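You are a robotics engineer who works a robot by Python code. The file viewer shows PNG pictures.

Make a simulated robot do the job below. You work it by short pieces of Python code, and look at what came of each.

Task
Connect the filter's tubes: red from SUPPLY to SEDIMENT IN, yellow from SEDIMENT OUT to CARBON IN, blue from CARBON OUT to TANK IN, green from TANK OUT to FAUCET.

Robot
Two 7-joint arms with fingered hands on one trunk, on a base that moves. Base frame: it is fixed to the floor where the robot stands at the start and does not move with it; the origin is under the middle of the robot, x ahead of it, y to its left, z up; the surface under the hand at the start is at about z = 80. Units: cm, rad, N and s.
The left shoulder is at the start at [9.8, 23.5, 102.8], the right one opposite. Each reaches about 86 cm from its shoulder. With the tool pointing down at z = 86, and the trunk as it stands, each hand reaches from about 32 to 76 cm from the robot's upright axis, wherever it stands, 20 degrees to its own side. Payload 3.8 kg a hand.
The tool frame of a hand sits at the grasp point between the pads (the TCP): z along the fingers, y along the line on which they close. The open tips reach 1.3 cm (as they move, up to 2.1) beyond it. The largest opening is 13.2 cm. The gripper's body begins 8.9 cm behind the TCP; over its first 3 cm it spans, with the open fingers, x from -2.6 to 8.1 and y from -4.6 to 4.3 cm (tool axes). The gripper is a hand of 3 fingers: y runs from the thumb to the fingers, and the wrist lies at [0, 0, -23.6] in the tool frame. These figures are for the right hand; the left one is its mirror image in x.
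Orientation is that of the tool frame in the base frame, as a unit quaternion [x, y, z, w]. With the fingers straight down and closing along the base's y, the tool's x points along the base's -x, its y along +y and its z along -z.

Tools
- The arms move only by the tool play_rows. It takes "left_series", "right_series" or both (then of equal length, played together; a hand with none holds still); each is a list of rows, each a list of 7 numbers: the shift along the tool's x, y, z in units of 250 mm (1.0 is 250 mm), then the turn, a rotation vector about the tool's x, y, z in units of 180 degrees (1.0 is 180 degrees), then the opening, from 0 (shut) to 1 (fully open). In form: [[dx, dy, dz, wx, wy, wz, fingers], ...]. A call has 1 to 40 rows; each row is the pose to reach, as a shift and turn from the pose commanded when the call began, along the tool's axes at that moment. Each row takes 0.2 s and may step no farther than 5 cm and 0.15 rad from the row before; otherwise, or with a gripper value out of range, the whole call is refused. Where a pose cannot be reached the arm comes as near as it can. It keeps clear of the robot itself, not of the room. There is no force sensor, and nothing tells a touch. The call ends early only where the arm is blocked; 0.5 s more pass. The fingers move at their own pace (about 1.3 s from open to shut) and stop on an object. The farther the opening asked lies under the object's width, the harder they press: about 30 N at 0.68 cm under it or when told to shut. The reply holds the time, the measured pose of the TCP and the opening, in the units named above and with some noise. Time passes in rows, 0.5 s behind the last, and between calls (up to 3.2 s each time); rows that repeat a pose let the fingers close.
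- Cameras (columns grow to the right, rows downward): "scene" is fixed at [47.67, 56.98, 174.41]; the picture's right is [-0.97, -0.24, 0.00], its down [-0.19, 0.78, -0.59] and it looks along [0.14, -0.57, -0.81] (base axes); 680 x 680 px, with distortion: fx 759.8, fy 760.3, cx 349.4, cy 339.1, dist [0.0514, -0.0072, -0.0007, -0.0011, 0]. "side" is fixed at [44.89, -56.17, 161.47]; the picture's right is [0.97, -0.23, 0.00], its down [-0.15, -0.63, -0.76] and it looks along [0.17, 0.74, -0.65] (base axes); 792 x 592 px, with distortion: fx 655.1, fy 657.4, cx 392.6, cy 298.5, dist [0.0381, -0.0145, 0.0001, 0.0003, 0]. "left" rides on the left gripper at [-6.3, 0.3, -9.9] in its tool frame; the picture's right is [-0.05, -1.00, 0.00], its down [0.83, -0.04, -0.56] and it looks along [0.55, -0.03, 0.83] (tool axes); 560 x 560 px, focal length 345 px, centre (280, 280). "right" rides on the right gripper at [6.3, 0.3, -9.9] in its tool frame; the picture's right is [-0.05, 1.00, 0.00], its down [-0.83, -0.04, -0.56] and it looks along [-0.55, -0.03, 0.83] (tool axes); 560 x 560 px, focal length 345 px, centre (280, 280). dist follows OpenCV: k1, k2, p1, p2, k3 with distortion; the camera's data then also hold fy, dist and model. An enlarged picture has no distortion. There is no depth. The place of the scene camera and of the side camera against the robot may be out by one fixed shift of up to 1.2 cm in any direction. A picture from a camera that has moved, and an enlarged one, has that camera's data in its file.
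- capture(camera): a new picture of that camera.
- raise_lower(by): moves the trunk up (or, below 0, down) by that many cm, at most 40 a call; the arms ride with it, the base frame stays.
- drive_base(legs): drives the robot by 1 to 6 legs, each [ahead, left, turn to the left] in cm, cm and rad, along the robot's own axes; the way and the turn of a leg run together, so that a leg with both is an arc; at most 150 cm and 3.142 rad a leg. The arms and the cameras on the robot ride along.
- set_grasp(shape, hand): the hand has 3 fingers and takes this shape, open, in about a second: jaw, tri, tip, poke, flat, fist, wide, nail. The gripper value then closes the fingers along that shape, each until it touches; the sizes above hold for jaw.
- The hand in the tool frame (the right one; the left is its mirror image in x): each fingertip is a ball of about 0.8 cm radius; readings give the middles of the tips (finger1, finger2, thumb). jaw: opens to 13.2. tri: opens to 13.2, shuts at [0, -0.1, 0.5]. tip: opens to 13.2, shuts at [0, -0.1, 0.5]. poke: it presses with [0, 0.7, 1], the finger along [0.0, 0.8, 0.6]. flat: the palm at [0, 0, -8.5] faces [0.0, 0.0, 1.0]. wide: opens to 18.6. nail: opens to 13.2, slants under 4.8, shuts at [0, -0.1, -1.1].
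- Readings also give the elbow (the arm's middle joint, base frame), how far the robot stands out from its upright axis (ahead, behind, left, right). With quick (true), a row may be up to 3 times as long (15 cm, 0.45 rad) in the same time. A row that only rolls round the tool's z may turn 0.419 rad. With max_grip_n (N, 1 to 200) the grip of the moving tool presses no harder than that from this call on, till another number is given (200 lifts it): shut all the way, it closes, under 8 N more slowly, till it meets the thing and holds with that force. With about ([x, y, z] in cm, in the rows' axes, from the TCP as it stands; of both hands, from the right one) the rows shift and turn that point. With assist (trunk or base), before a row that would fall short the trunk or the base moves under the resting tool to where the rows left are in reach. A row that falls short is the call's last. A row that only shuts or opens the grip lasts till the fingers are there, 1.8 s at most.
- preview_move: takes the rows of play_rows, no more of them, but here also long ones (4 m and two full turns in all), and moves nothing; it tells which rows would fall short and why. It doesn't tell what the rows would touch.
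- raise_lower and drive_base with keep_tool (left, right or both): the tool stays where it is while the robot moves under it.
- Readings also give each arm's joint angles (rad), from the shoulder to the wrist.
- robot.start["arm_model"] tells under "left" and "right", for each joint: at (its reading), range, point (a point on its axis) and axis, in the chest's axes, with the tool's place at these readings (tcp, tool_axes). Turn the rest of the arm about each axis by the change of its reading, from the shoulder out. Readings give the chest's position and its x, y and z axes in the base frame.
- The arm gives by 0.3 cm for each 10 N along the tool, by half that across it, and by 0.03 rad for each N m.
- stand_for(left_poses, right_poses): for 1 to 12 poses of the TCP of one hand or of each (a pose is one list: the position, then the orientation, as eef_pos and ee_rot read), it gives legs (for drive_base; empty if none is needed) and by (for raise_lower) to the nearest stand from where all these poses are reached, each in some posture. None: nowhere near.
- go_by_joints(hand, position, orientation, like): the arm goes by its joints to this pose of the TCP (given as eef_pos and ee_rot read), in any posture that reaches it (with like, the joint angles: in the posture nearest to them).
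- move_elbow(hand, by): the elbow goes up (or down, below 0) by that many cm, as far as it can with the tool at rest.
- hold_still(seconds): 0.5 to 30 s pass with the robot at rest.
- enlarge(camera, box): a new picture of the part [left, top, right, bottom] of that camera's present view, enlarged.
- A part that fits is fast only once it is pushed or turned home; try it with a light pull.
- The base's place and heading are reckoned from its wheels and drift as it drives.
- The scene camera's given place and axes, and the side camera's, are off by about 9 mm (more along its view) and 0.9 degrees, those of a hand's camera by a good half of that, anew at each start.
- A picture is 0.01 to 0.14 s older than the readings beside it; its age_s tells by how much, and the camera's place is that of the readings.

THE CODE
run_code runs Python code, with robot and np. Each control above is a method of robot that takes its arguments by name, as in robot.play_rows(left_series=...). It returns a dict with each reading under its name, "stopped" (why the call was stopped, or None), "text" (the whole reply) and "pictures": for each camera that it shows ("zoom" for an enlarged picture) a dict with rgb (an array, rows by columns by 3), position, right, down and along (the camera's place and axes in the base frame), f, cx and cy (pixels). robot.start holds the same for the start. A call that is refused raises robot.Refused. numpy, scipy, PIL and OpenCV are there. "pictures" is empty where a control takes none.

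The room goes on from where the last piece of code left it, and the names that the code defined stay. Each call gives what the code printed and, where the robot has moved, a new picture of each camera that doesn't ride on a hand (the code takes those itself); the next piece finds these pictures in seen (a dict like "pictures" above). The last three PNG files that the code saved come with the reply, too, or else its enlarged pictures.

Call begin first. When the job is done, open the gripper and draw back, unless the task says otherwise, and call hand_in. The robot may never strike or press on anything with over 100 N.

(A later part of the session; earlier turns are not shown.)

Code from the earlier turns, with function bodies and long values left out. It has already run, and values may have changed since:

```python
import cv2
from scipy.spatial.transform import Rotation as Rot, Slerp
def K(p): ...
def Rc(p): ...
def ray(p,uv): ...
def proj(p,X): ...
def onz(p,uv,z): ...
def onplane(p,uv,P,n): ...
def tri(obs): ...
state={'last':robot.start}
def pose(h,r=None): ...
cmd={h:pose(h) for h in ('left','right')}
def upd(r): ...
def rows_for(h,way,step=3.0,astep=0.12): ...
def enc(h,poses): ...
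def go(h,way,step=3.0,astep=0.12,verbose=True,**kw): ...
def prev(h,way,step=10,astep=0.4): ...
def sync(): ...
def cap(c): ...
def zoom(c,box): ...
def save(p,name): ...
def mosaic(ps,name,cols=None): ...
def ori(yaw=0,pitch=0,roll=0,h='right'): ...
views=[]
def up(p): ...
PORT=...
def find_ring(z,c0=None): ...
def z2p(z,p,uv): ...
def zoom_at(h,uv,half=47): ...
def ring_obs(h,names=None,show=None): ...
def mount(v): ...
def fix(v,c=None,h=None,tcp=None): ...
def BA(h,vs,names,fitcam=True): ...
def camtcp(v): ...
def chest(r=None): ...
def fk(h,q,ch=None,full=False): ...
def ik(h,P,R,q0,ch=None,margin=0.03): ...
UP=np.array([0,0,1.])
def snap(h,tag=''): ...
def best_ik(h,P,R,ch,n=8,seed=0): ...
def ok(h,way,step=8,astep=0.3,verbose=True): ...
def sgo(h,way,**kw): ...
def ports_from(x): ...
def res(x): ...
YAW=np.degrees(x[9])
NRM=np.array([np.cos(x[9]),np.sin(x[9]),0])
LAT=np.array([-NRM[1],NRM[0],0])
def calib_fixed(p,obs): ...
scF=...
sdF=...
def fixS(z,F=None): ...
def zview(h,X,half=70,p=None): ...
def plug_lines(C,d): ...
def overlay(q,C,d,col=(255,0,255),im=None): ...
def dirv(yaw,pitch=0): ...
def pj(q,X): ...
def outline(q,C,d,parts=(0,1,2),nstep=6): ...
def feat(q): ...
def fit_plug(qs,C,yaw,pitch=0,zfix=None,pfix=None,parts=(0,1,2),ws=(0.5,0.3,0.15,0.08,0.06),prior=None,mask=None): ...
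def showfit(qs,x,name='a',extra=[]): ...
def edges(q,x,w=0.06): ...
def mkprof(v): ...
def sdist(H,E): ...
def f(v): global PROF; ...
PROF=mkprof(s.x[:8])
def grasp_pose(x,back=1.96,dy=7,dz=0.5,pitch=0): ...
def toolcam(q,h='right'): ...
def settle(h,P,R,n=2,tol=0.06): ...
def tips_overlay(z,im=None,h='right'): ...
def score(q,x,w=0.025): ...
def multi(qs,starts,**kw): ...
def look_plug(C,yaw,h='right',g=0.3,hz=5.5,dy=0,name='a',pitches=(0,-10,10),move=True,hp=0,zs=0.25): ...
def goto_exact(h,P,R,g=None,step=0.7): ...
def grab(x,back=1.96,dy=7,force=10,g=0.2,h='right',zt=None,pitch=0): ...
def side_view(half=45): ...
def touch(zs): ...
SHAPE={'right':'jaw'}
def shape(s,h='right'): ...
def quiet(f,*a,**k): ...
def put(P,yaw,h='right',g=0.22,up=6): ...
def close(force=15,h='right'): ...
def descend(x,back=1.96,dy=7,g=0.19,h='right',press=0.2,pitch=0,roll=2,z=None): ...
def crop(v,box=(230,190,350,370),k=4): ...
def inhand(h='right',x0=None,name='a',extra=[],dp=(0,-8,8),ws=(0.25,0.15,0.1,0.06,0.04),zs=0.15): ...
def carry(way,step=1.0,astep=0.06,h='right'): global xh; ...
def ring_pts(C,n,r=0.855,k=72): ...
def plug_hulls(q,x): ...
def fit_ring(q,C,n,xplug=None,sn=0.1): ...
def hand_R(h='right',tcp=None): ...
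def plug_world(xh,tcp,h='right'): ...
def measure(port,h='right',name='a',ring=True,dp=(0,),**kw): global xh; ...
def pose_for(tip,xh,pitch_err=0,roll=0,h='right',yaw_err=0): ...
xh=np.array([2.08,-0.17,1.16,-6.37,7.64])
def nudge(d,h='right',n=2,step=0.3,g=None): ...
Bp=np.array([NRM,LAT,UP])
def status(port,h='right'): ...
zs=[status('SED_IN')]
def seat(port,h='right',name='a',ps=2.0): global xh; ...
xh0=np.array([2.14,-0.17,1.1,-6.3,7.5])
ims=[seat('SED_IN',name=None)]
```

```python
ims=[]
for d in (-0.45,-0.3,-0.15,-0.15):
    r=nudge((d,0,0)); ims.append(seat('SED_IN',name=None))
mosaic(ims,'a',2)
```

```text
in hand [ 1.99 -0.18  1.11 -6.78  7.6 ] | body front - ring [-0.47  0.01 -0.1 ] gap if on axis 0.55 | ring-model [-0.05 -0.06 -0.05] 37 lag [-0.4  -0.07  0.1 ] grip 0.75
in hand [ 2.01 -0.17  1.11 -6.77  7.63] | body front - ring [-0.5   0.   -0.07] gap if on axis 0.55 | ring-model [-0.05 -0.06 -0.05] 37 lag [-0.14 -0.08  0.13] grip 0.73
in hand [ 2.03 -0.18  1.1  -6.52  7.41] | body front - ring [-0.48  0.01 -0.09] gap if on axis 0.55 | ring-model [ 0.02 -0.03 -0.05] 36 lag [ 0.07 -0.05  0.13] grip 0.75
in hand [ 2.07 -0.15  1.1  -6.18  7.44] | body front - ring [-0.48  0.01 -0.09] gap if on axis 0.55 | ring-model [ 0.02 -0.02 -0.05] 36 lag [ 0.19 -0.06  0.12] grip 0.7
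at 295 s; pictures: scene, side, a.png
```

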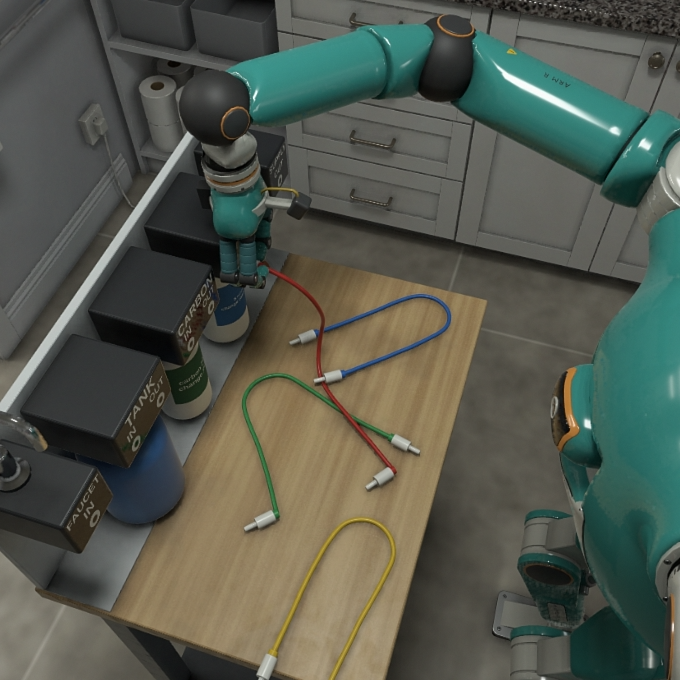

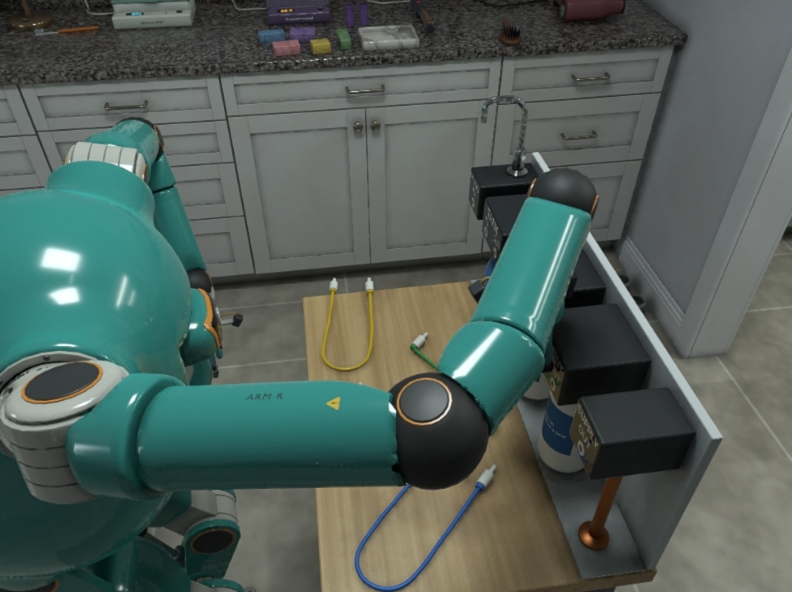

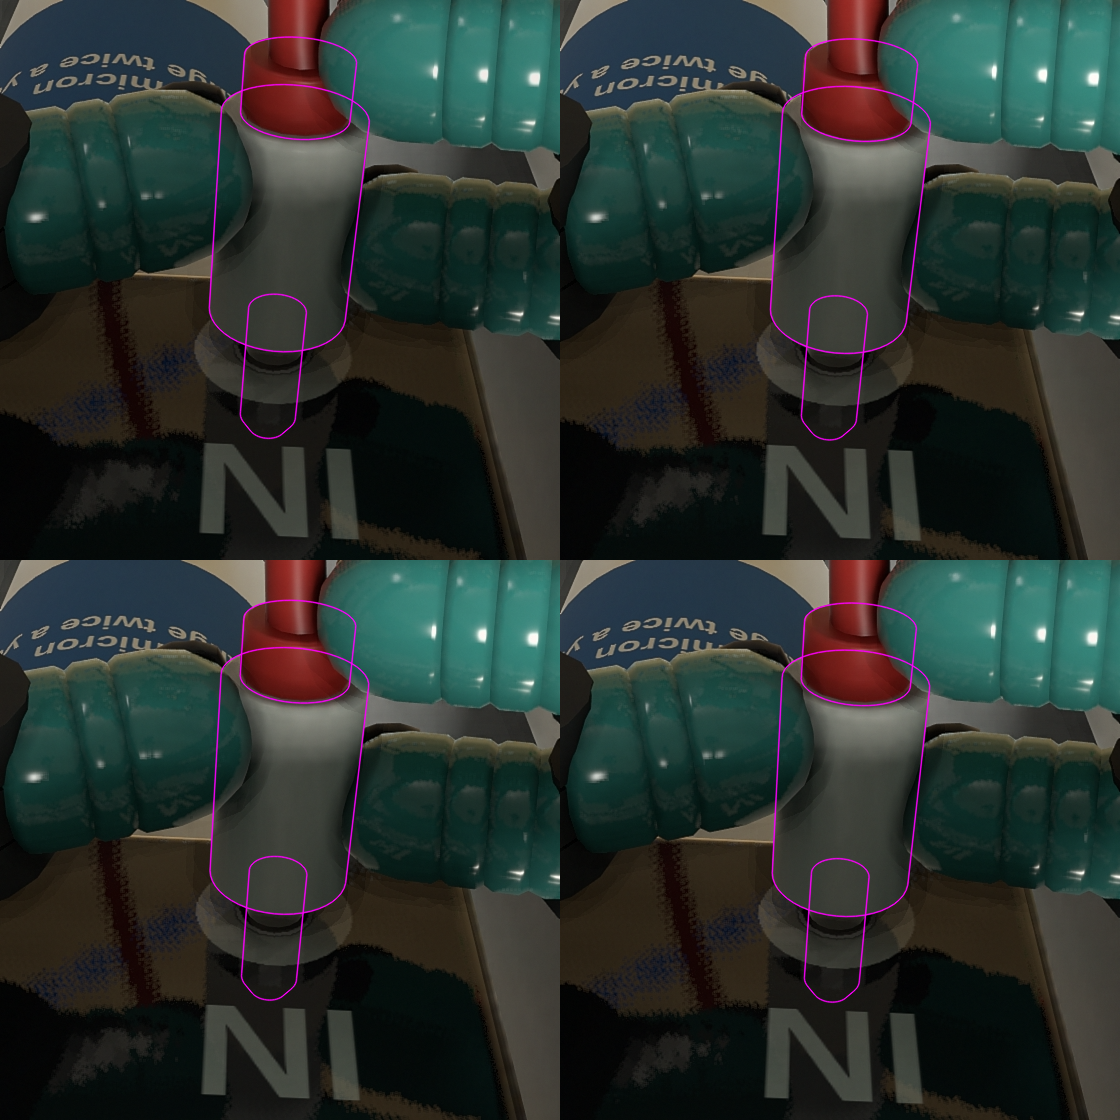

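```python
r=nudge((0.22,0,0.05))
r=go('right',[(None,None,0.2,3)])
r=nudge((-1.0,0,0)); r=sgo('right',[(cmd['right'][0]-2*NRM+5*UP,None,0.2)],step=1.0)
def port_view(port,half=35,F='scene'):
    Fq=scF if F=='scene' else sdF; u=proj(Fq,PORT[port]-1.5*NRM); hh=half if F=='scene' else half*1.1
    return fixS(zoom(F,[u[0]-hh*(1 if F=='scene' else 1.338),u[1]-hh,u[0]+hh*(1 if F=='scene' else 1.338),u[1]+hh]),Fq)
def gam(p,g=0.7): return np.clip(255*((p['rgb'] if isinstance(p,dict) else p)/255.)**g,0,255).astype(np.uint8)
r=sgo('right',[(PORT['SED_IN']-7*NRM+6*UP-5*LAT,ori(30,15),0.7)],step=2.0)
p=snap('right'); z=fix(zview('right',PORT['SED_IN']-1.2*NRM,55,p))
mosaic([gam(port_view('SED_IN')),gam(z)],'a'); save(p,'b')
```

```text
right at [73.49 -3.17 99.5 ] err [ 0.05 -0.09  0.14] 0.006 gap 2.67 t 297.1
right at [ 70.38  -2.92 104.57] err [-0.08 -0.11  0.21] 0.004 gap 2.66 t 300.1
right at [ 68.47  -7.89 106.67] err [-0.13 -0.26  0.15] 0.006 gap 9.04 t 302.0
at 302 s; pictures: scene, side, a.png, b.png
```

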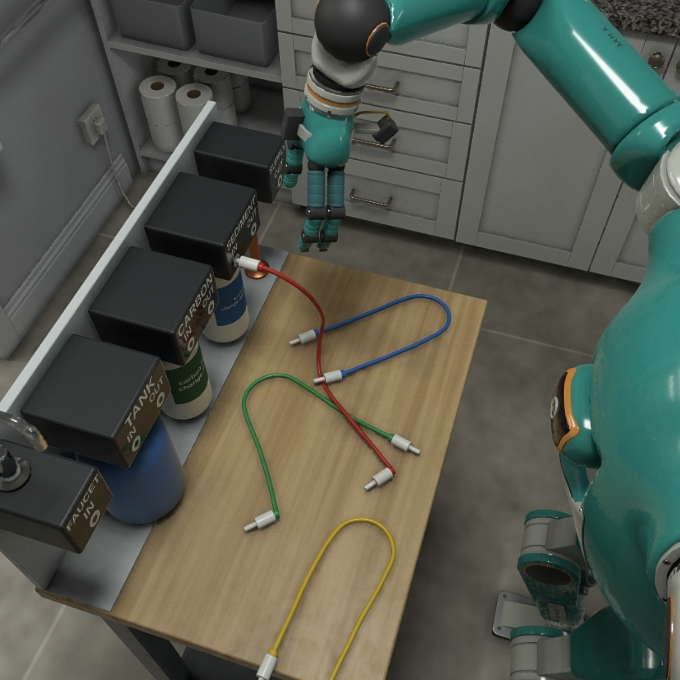

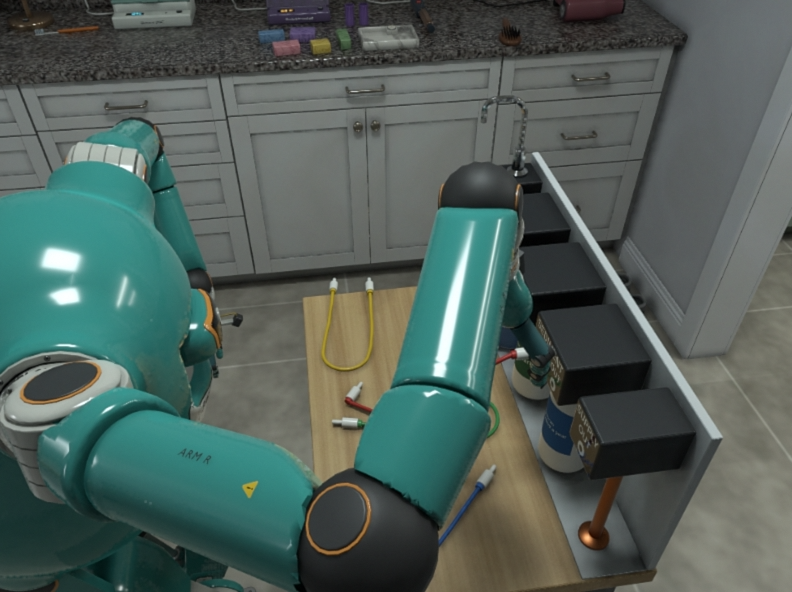

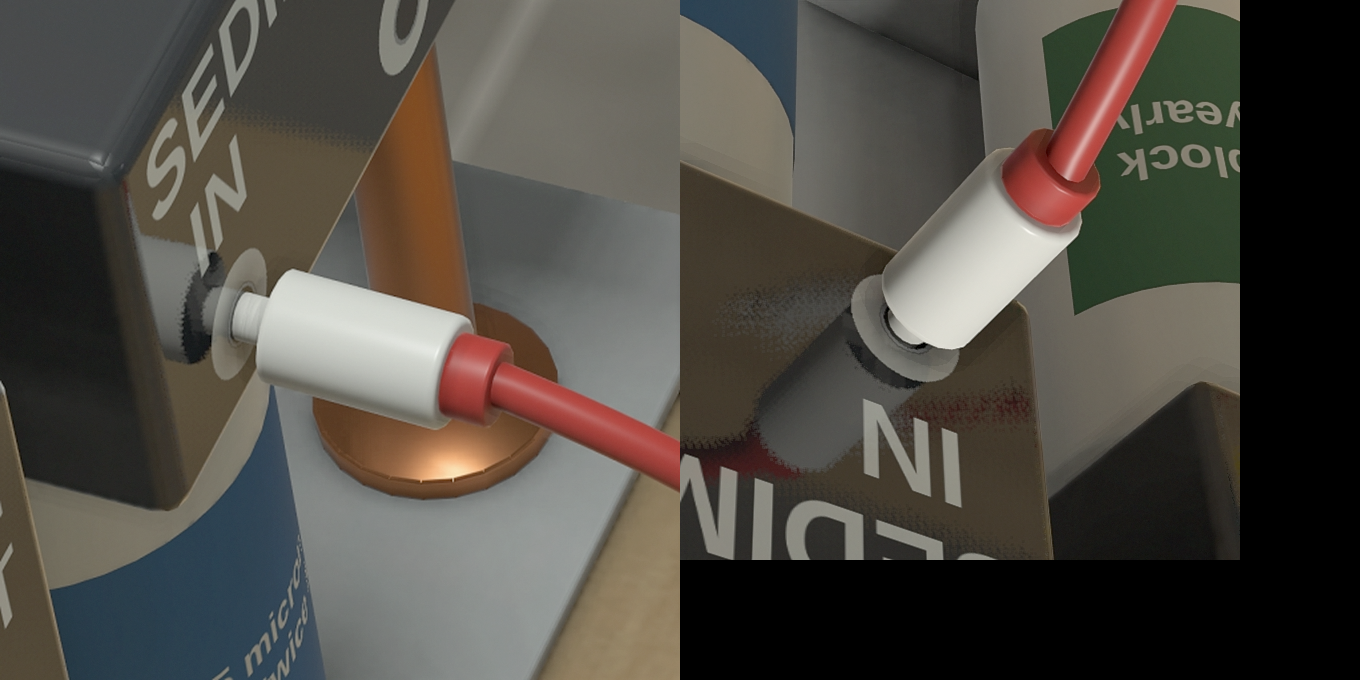

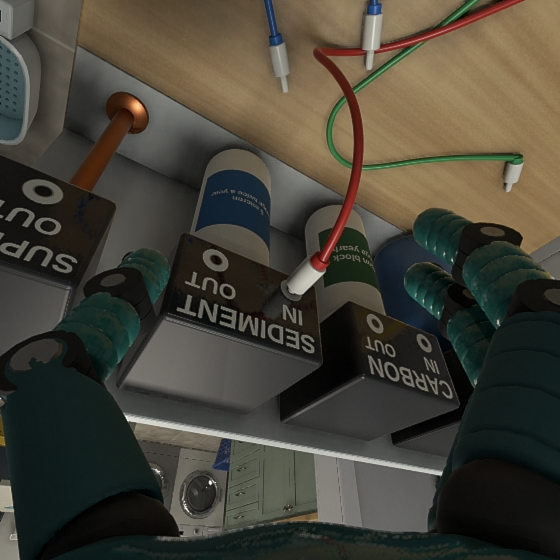

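```python
def gap_view(q,port,gaps=(0.1,0.35,0.6,0.85)):
    C=PORT[port]
    for it in range(2):
        xp=np.r_[C-(gaps[0] if it==0 else g)*NRM,YAW,0] if it==0 else x
        C,n,_=fit_ring(q,C,NRM,xp,sn=0.002)
        def prior(y):
            d=dirv(y[3],y[4]); X=y[:3]+d*((C-y[:3])@NRM)/(d@NRM); e=Bp@(X-C); return [e[1]/0.01,e[2]/0.01,(y[3]-YAW)/1.5,y[4]/1.5]
        x=quiet(multi,[q],[np.r_[C-g_*NRM,YAW,1] for g_ in gaps],ws=(0.2,0.1,0.06,0.04),mask=lambda P:(P-C)@NRM<-0.1,prior=prior)
        g=(C-x[:3])@NRM
    im=overlay(q,x[:3],dirv(x[3],x[4]),im=gam(q)); cv2.polylines(im,[np.round(pj(q,ring_pts(C,NRM))*16).astype(np.int32)],True,(0,255,255),1,cv2.LINE_AA,4)
    print(port,'gap %.2f yaw %.1f pitch %.1f'%(g,x[3]-YAW,x[4]),'ring-model',Bp@(C-PORT[port]),n); return g,x,im
g,x,im=gap_view(port_view('SED_IN'),'SED_IN'); g2,x2,im2=gap_view(z,'SED_IN'); mosaic([im,im2],'a')
r=sgo('right',[(PORT['SED_IN']-10*NRM+7*UP,ori(2,10),0.7)],step=2.0)
shape('jaw'); r=go('right',[(None,None,0.21)])
def regrasp_pose(port,gap,back=2.05,pitch=10,dy=7,roll=0):
    R=ori(YAW+dy,pitch,roll); M=PORT[port]-(gap+back)*NRM
    return M-R.apply([0,0,{'jaw':0.42,'nail':-1.15}[SHAPE['right']]]),R
P,R=regrasp_pose('SED_IN',0.5)
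r=sgo('right',[(P+3.5*UP-0.3*NRM,R,0.21),(P,R,0.21,3)],step=1.0)
p=snap('right'); print(Bp@(p['tcp'][0]-P)); save(p,'b')
```

```text
SED_IN gap 0.58 yaw -0.7 pitch 0.7 ring-model [-0.   -0.1  -0.05] 49
SED_IN gap 0.60 yaw 0.8 pitch 1.2 ring-model [-0.   -0.13 -0.03] 35
right at [ 65.89  -2.57 107.71] err [-0.17 -0.18  0.19] 0.002 gap 9.04 t 303.5
right at [ 65.9   -2.57 107.7 ] err [-0.16 -0.18  0.18] 0.002 gap 2.66 t 307.0
right at [ 73.22  -3.05 101.09] err [-0.18 -0.    0.16] 0.003 gap 2.72 t 309.8
[-0.12  0.01  0.12]
at 310 s; pictures: scene, side, a.png, b.png
```

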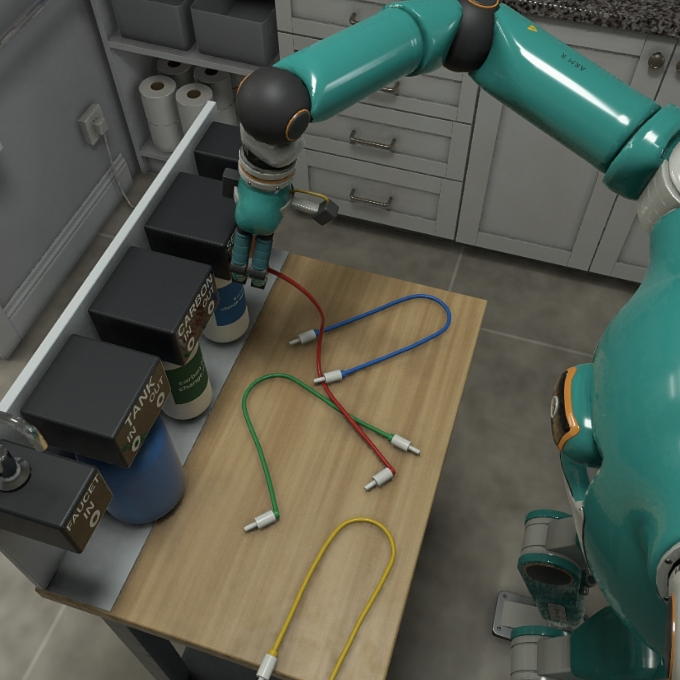

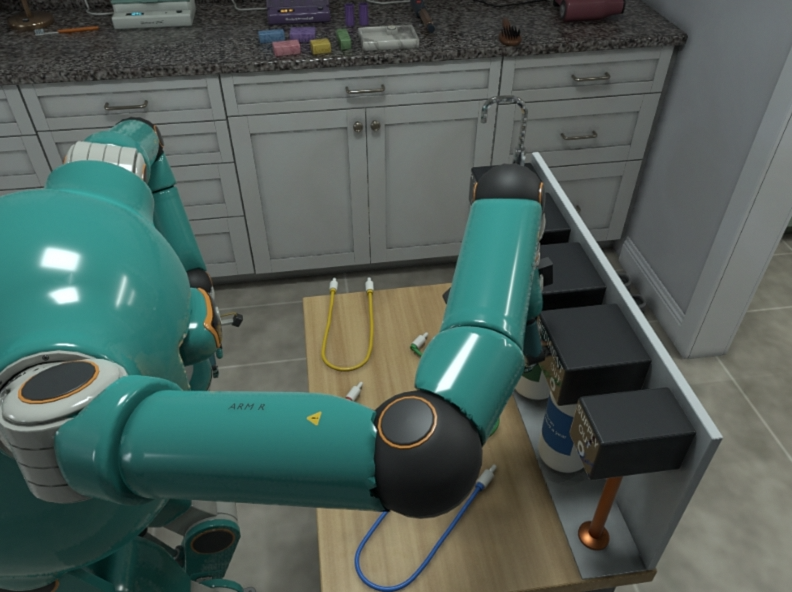

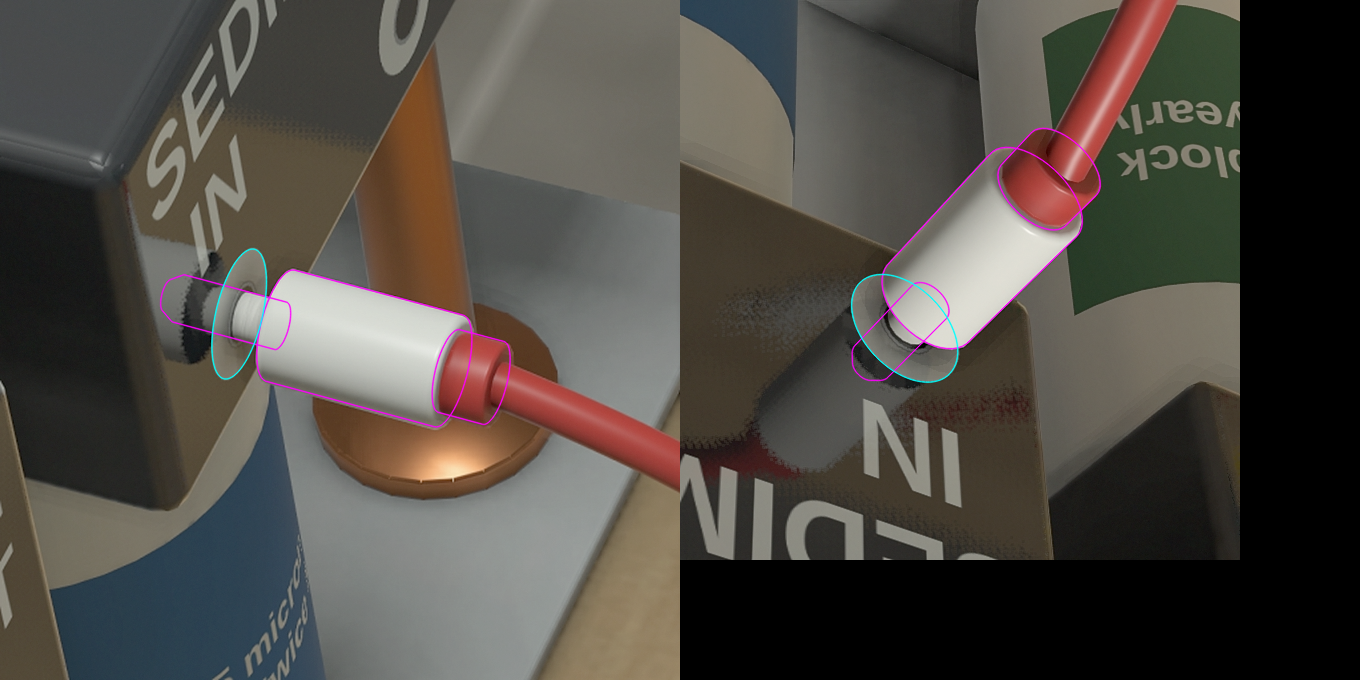

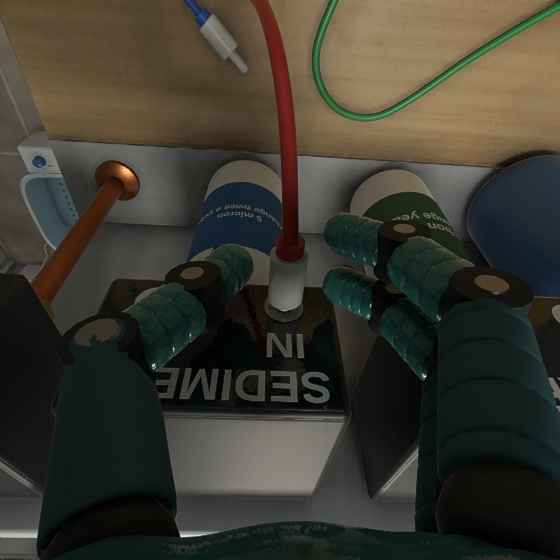

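```python
r=nudge((0,-0.05,-0.14))
r=close(30)
def xh_in_port(port,gap,h='right'):
    v=snap(h); Rh=hand_R(h,v['tcp']); C=Rh.inv().apply(PORT[port]-gap*NRM-v['tcp'][0]); d=Rh.inv().apply(NRM); return np.r_[C,np.degrees(np.arctan2(d[1],d[0])),np.degrees(np.arcsin(d[2]))]
xh0=xh_in_port('SED_IN',0.59); print(xh0)
ims=[seat('SED_IN',name=None)]
for i in range(7):
    r=nudge((0.17,0,0)); ims.append(seat('SED_IN',name=None))
    if state['lag'][0]<-0.8 or state['gap']<0.08: break
mosaic([gam(i) for i in ims[:1]+ims[-3:]],'a',2)
```

```text
right at [ 73.21  -3.32 100.94] err [-0.19 -0.22  0.15] 0.007 gap 1.36 t 312.8
[[1.23, 1.19, 0.39], [-1.09, 1.33, 0.34], [-0.05, -1.07, 0.2]]
[  2.07  -0.09  -0.76  -7.44 -10.01]
in hand [ 2.   -0.11 -0.75 -7.97 -9.86] | body front - ring [-0.61  0.02  0.01] gap if on axis 0.60 | ring-model [-0.04 -0.05 -0.01] 33 lag [-0.13 -0.13  0.11] grip 1.36
in hand [ 2.   -0.11 -0.76 -8.09 -9.93] | body front - ring [-0.61  0.02  0.01] gap if on axis 0.60 | ring-model [-0.02 -0.04  0.  ] 33 lag [-0.28 -0.11  0.13] grip 1.36
in hand [  1.99  -0.13  -0.77  -8.65 -10.14] | body front - ring [-0.58  0.03  0.  ] gap if on axis 0.58 | ring-model [-0.02 -0.09  0.01] 33 lag [-0.41 -0.14  0.15] grip 1.37
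in hand [  1.99  -0.13  -0.76  -8.6  -10.08] | body front - ring [-0.58  0.03  0.  ] gap if on axis 0.58 | ring-model [-0.   -0.02  0.06] 33 lag [-0.56 -0.07  0.21] grip 1.38
in hand [  1.99  -0.13  -0.77  -8.54 -10.26] | body front - ring [-0.54  0.04 -0.03] gap if on axis 0.56 | ring-model [-0.03 -0.03  0.08] 33 lag [-0.71 -0.08  0.2 ] grip 1.38
in hand [  1.97  -0.14  -0.76  -9.04 -10.07] | body front - ring [-0.52  0.04 -0.01] gap if on axis 0.53 | ring-model [-0.04 -0.02  0.01] 33 lag [-0.85 -0.04  0.16] grip 1.38
at 316 s; pictures: scene, side, a.png
```

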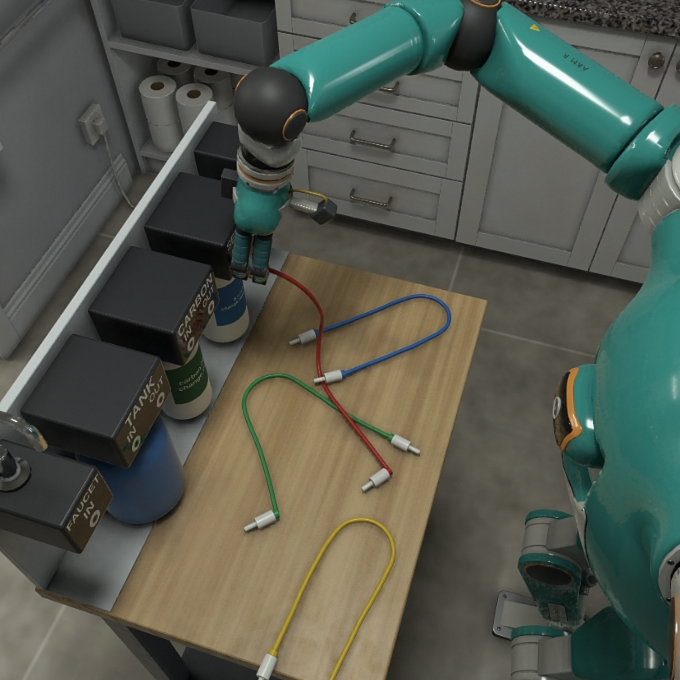

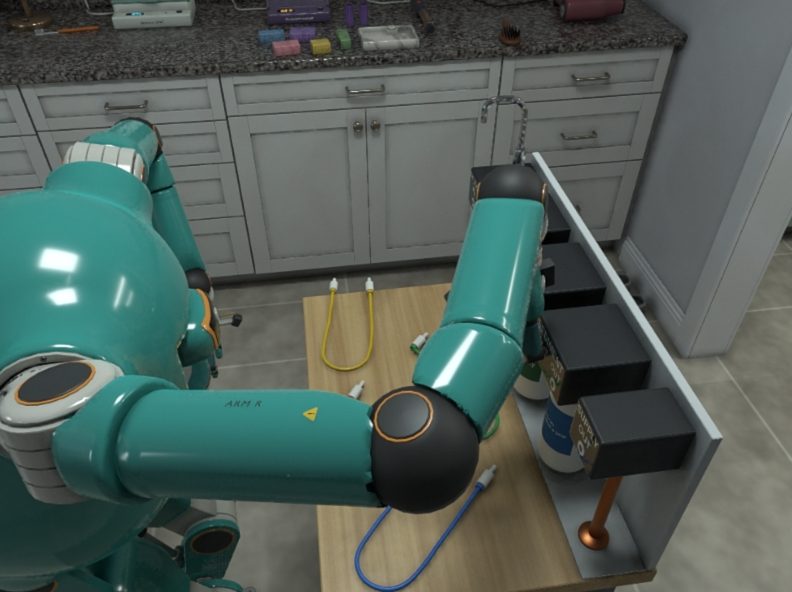

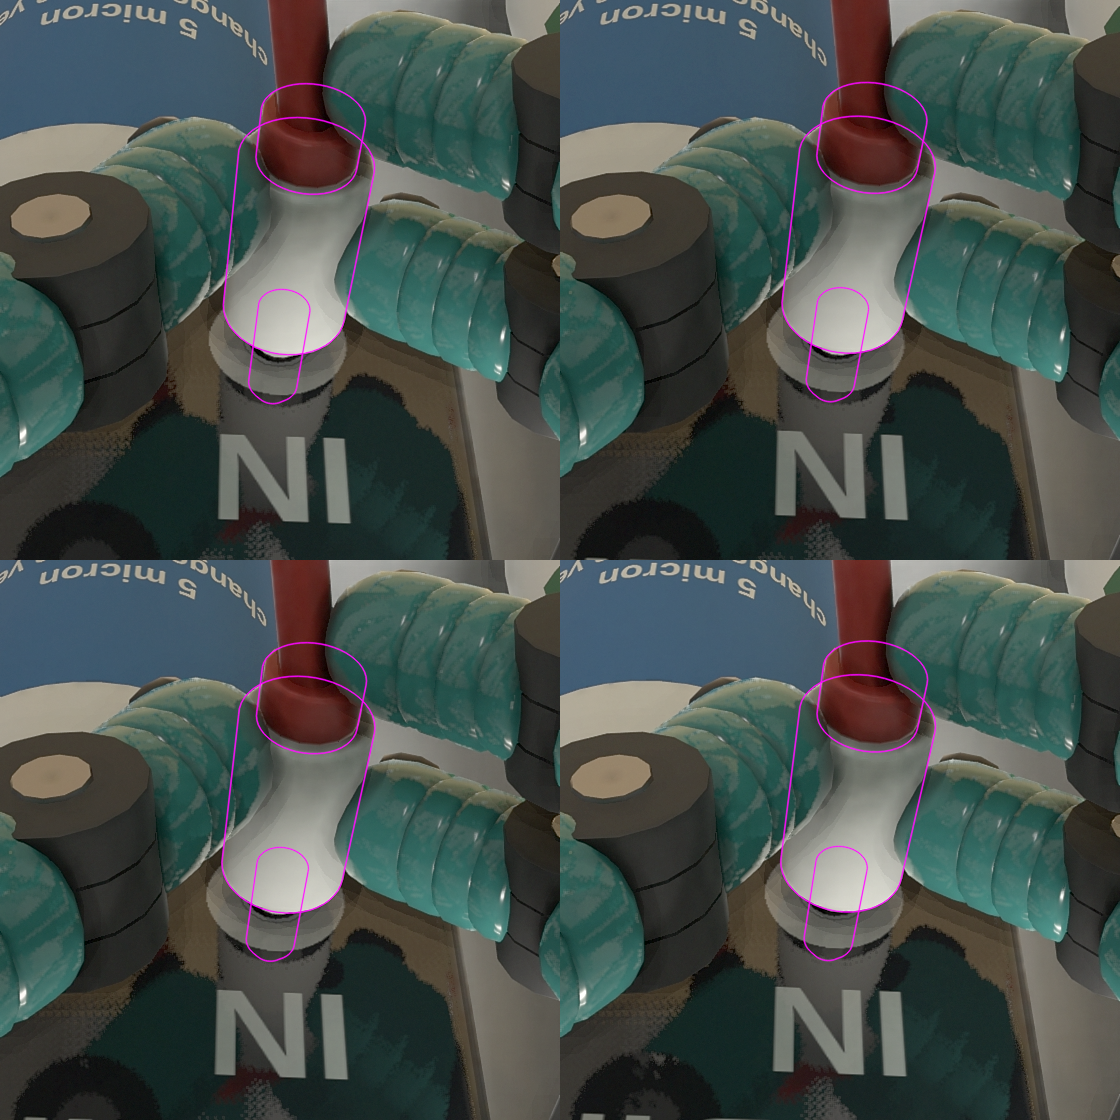

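```python
for v in views[-7:]:
    print(Bp@(v['tcp'][0]-v['cmd'][0]), np.round(Bp@(v['tcp'][1]*v['cmd'][1].inv()).as_rotvec(),4).tolist())
print(state['last']['text'])
```

```text
[-0.13 -0.13  0.11] [-0.0006, -0.0016, 0.0057]
[-0.13 -0.13  0.11] [-0.0006, -0.0016, 0.0057]
[-0.28 -0.11  0.13] [-0.0011, 0.0004, 0.006]
[-0.41 -0.14  0.15] [-0.0018, 0.003, 0.0069]
[-0.56 -0.07  0.21] [-0.0022, 0.0053, 0.008]
[-0.71 -0.08  0.2 ] [-0.0022, 0.0049, 0.0087]
[-0.85 -0.04  0.16] [-0.0042, 0.01, 0.0072]
clock: 316.1
left_eef_pos: [27.84, 54.83, 50.27]
left_ee_rot: [0.001, 1.0, 0.003, 0.001]
left_finger_gap: 3.98
left_shape: jaw
left_fingertips: [[-1.2, 2.83, 0.51], [1.2, 2.83, 0.49], [0.01, -2.87, 0.45]]
left_joint angles: [0.134, 1.372, -1.15, 1.822, -2.798, 0.489, -0.354]
left_elbow: [22.97, 65.09, 101.53]
right_eef_pos: [73.36, -3.2, 100.98]
right_ee_rot: [-0.02, 0.996, 0.0, 0.082]
right_finger_gap: 1.38
right_shape: jaw
right_fingertips: [[1.23, 1.19, 0.39], [-1.09, 1.33, 0.34], [-0.05, -1.07, 0.2]]
right_joint angles: [2.007, 0.998, -1.244, 1.609, 1.646, -1.614, -0.548]
right_elbow: [53.2, -27.86, 119.62]
right joints allow a turn about the tool's z of: [3.491, -2.443]
trunk travel left (down, up): [-41.4, 6.7]
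robot x, y, heading: [18.03, 9.94, -0.006]
stands out: [57.8, 28.0, 61.8, 44.1]
chest position: [20.35, 9.91, 111.54]
chest axes: [[0.9295, -0.0034, -0.3687], [0.0038, 1.0, 0.0002], [0.3687, -0.0016, 0.9295]]
at 316 s; pictures: none, as the robot has not moved
```

```python
r=nudge((-0.25,0,-0.05))
def about(P,R,C,rv):
    Q=Rot.from_rotvec(rv); return C+Q.apply(P-C),Q*R
def wiggle(port,rvs,h='right',n=2):
    P,R=cmd[h]; C=PORT[port]-0.3*NRM+(cmd[h][0]-snap(h)['tcp'][0])
    way=[(*about(P,R,C,np.radians(a)*ax),None,n) for ax,a in rvs]+[(P,R,None,n)]
    return go(h,way,step=0.5,astep=0.06,verbose=False)
ims=[seat('SED_IN',name=None)]
r=wiggle('SED_IN',[(NRM,7),(NRM,-7)]); ims.append(seat('SED_IN',name=None))
r=wiggle('SED_IN',[(LAT,2.5),(LAT,-2.5)]); ims.append(seat('SED_IN',name=None))
r=wiggle('SED_IN',[(UP,2.5),(UP,-2.5)]); ims.append(seat('SED_IN',name=None))
mosaic([gam(i) for i in ims],'a',2)
```

```text
in hand [  1.98  -0.13  -0.77  -8.7  -10.27] | body front - ring [-0.53  0.05 -0.  ] gap if on axis 0.53 | ring-model [-0.03 -0.05 -0.01] 33 lag [-0.62 -0.08  0.19] grip 1.38
in hand [  1.96  -0.13  -0.77  -8.68 -10.3 ] | body front - ring [-0.47  0.04  0.01] gap if on axis 0.46 | ring-model [-0.05 -0.04  0.02] 32 lag [-0.56 -0.07  0.24] grip 1.4
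in hand [  1.98  -0.12  -0.77  -8.65 -10.3 ] | body front - ring [-0.47  0.04  0.01] gap if on axis 0.46 | ring-model [-0.02 -0.07  0.04] 32 lag [-0.55 -0.12  0.26] grip 1.4
in hand [  1.96  -0.13  -0.77  -8.87 -10.3 ] | body front - ring [-0.45  0.04  0.01] gap if on axis 0.44 | ring-model [-0.05 -0.03  0.03] 32 lag [-0.54 -0.06  0.25] grip 1.4
at 322 s; pictures: scene, side, a.png
```

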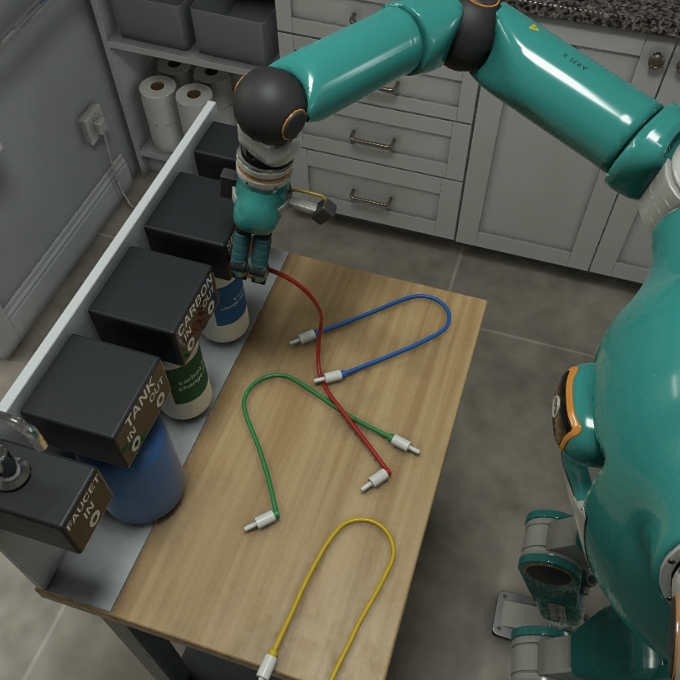

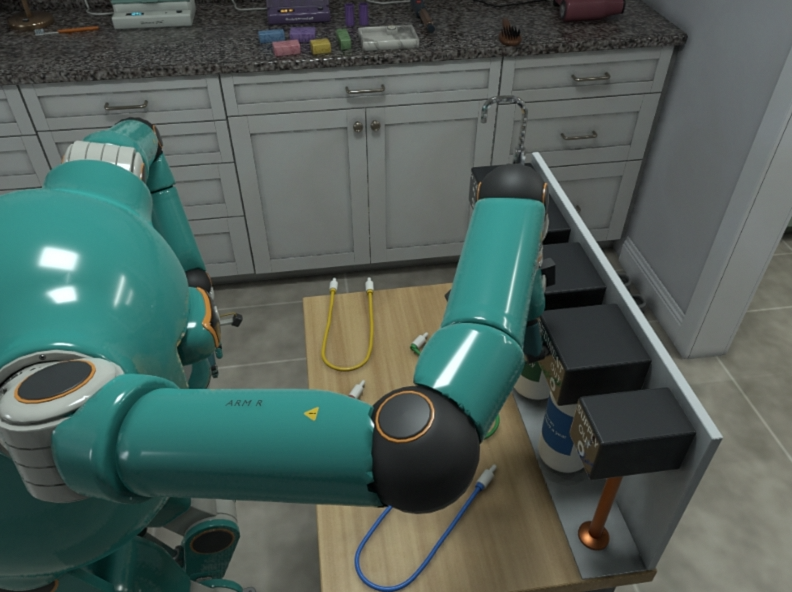

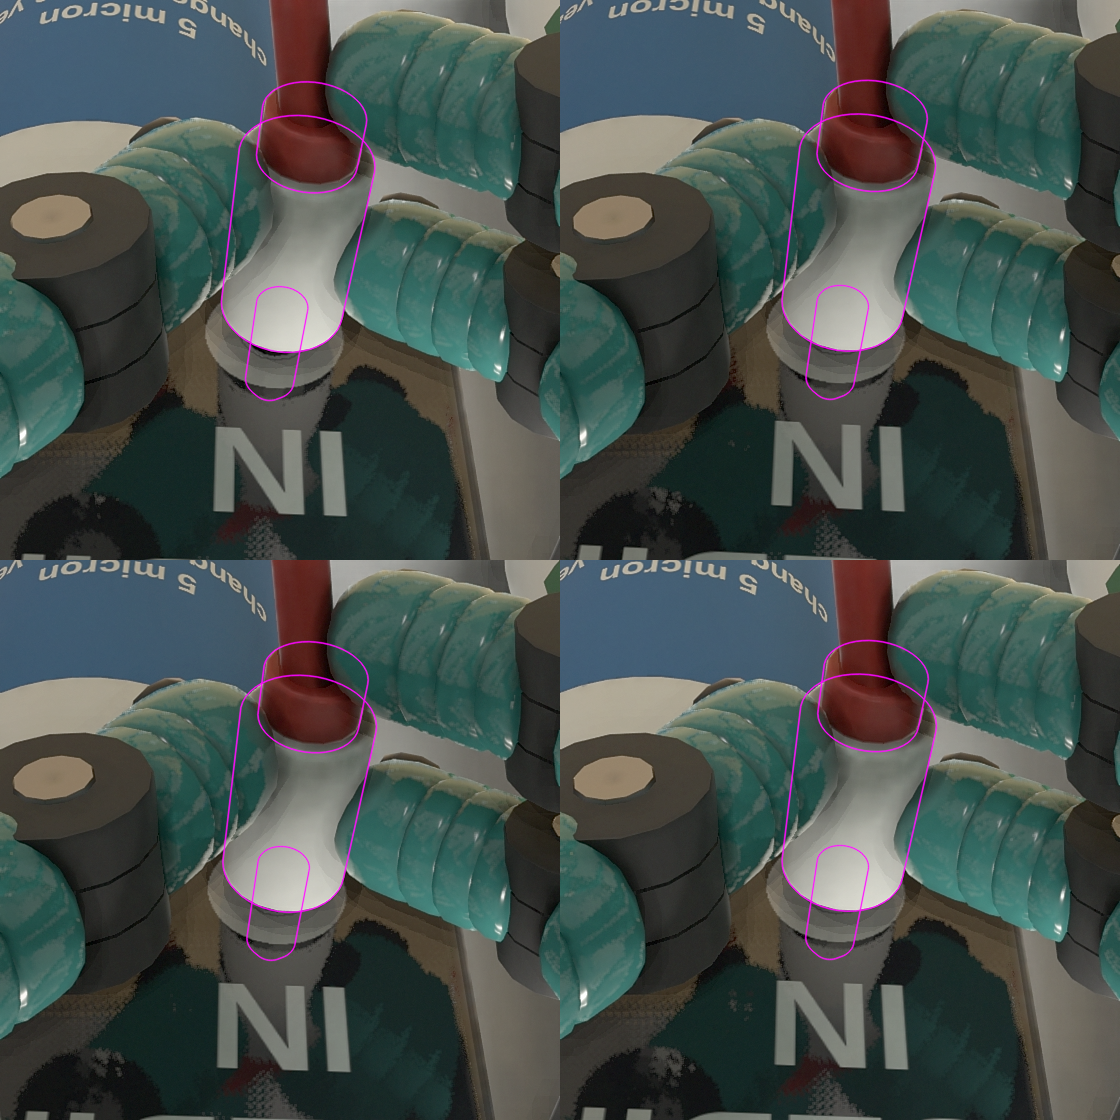

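```python
ims=[]
for i in range(4):
    r=nudge((min(0.25,0.75+state['lag'][0]),0,0))
    r=wiggle('SED_IN',[(NRM,7),(NRM,-7)]); ims.append(seat('SED_IN',name=None))
    if state['gap']<0.06: break
mosaic([gam(i) for i in ims],'a',2)
```

```text
in hand [  1.94  -0.1   -0.78  -8.36 -10.57] | body front - ring [-0.37  0.03  0.03] gap if on axis 0.33 | ring-model [-0.04 -0.06 -0.07] 31 lag [-0.64 -0.13  0.19] grip 1.41
in hand [  1.9   -0.11  -0.79  -8.73 -10.76] | body front - ring [ 0.57  0.36 -1.27] gap if on axis 0.75 | ring-model [-0.92 -0.41  1.33] 31 lag [-0.65 -0.13  0.3 ] grip 1.38
in hand [  1.52  -0.16  -0.78  -7.74 -10.3 ] | body front - ring [-0.27 -0.03  0.08] gap if on axis 0.19 | ring-model [-0.05 -0.11  0.06] 25 lag [-0.37 -0.14  0.42] grip 1.26
in hand [  1.55  -0.25  -0.76  -9.99 -10.01] | body front - ring [-0.05 -0.64  0.3 ] gap if on axis -0.26 | ring-model [-0.    0.39 -0.14] 14 lag [-0.38 -0.14  0.41] grip 1.15
at 337 s; pictures: scene, side, a.png
```

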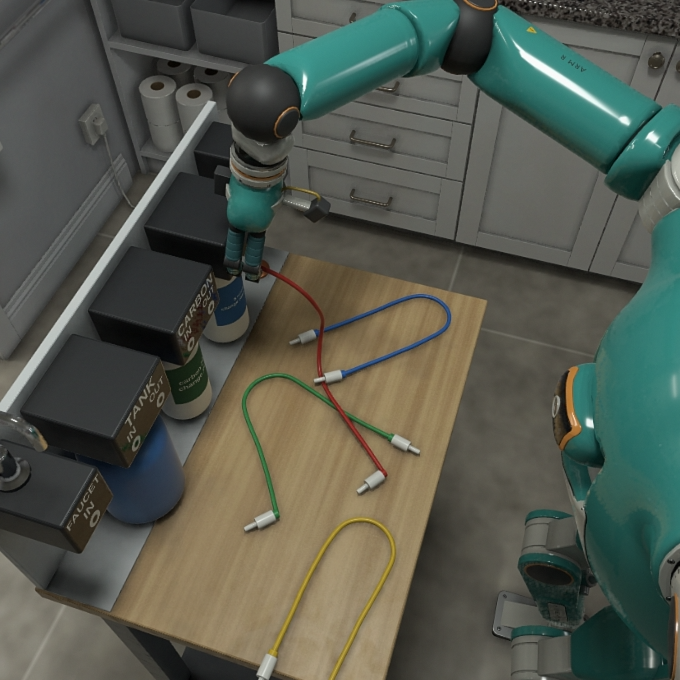

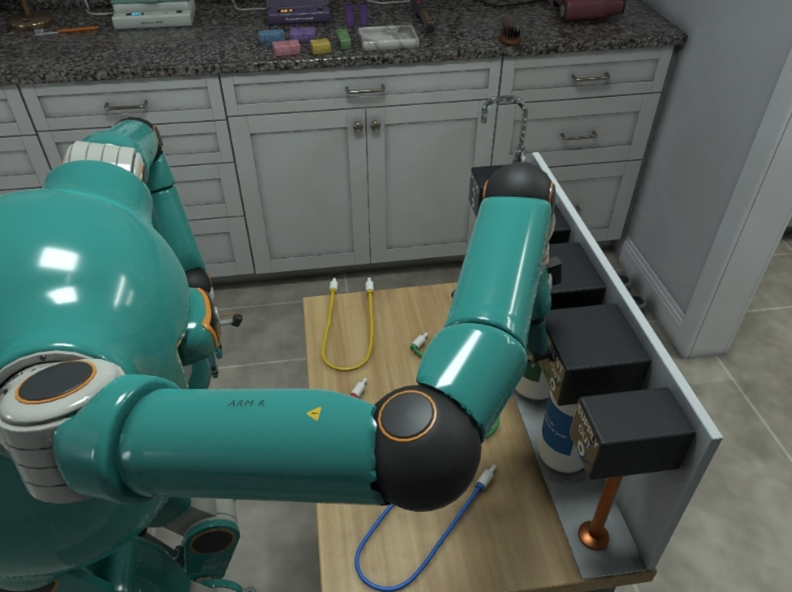

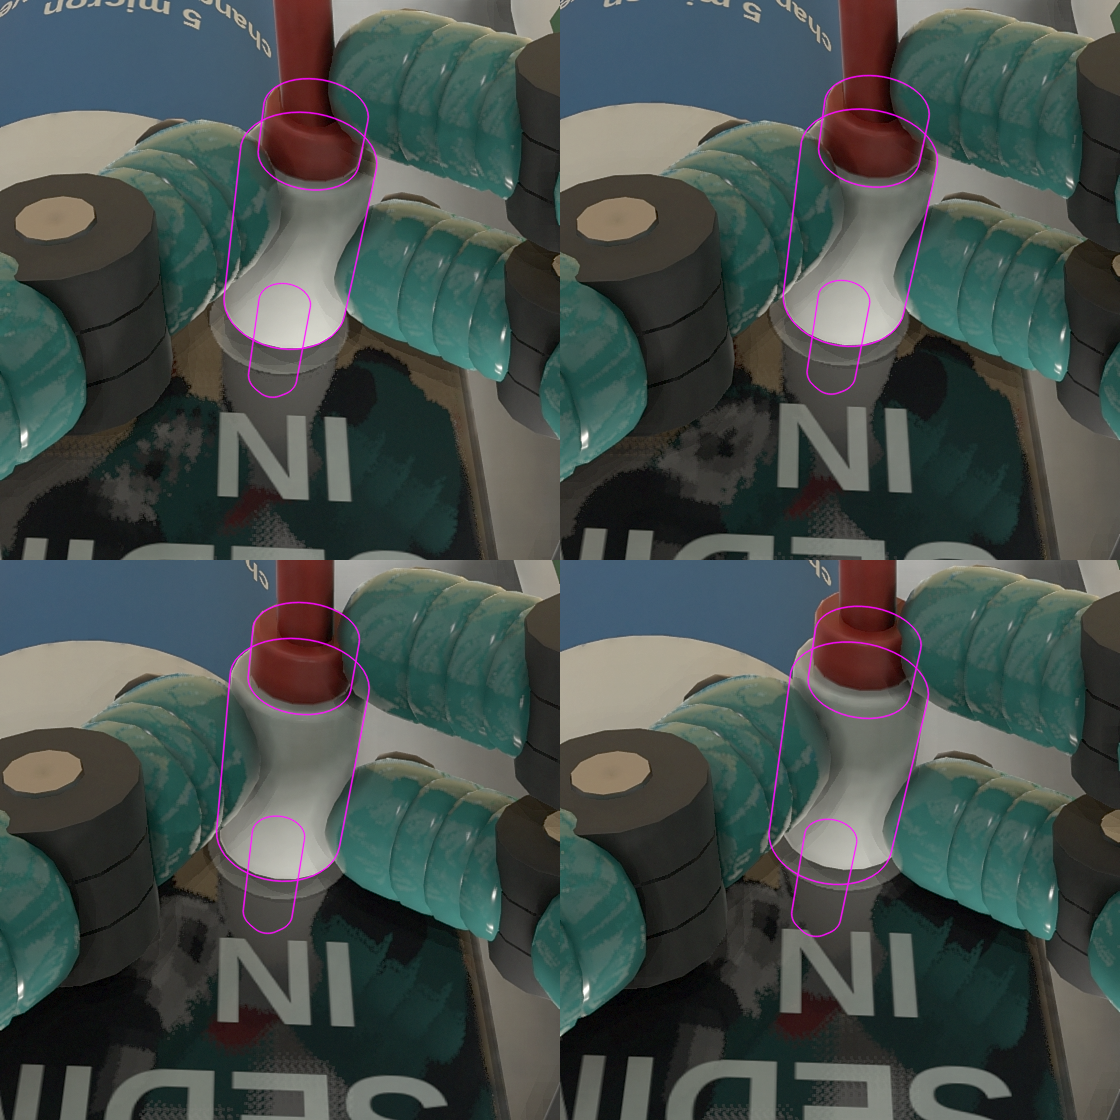

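```python
r=nudge((-0.3,0,0.25)); r=go('right',[(None,None,0.21,3)],verbose=False); r=nudge((-0.8,0,0))
r=sgo('right',[(cmd['right'][0]-1*NRM+4*UP,None,0.21),(PORT['SED_IN']-7*NRM+7*UP-7*LAT,ori(10,10),0.21)],step=1.5)
g,x,im=gap_view(port_view('SED_IN'),'SED_IN',gaps=(0.02,0.15,0.3)); mosaic([im,gam(port_view('SED_IN',20))],'a')
```

```text
right at [ 68.37  -9.67 107.8 ] err [-0.06 -0.04  0.28] 0.004 gap 2.79 t 341.9
SED_IN gap 0.17 yaw -1.7 pitch 0.9 ring-model [-0.   -0.08 -0.04] 31
at 342 s; pictures: scene, side, a.png
```

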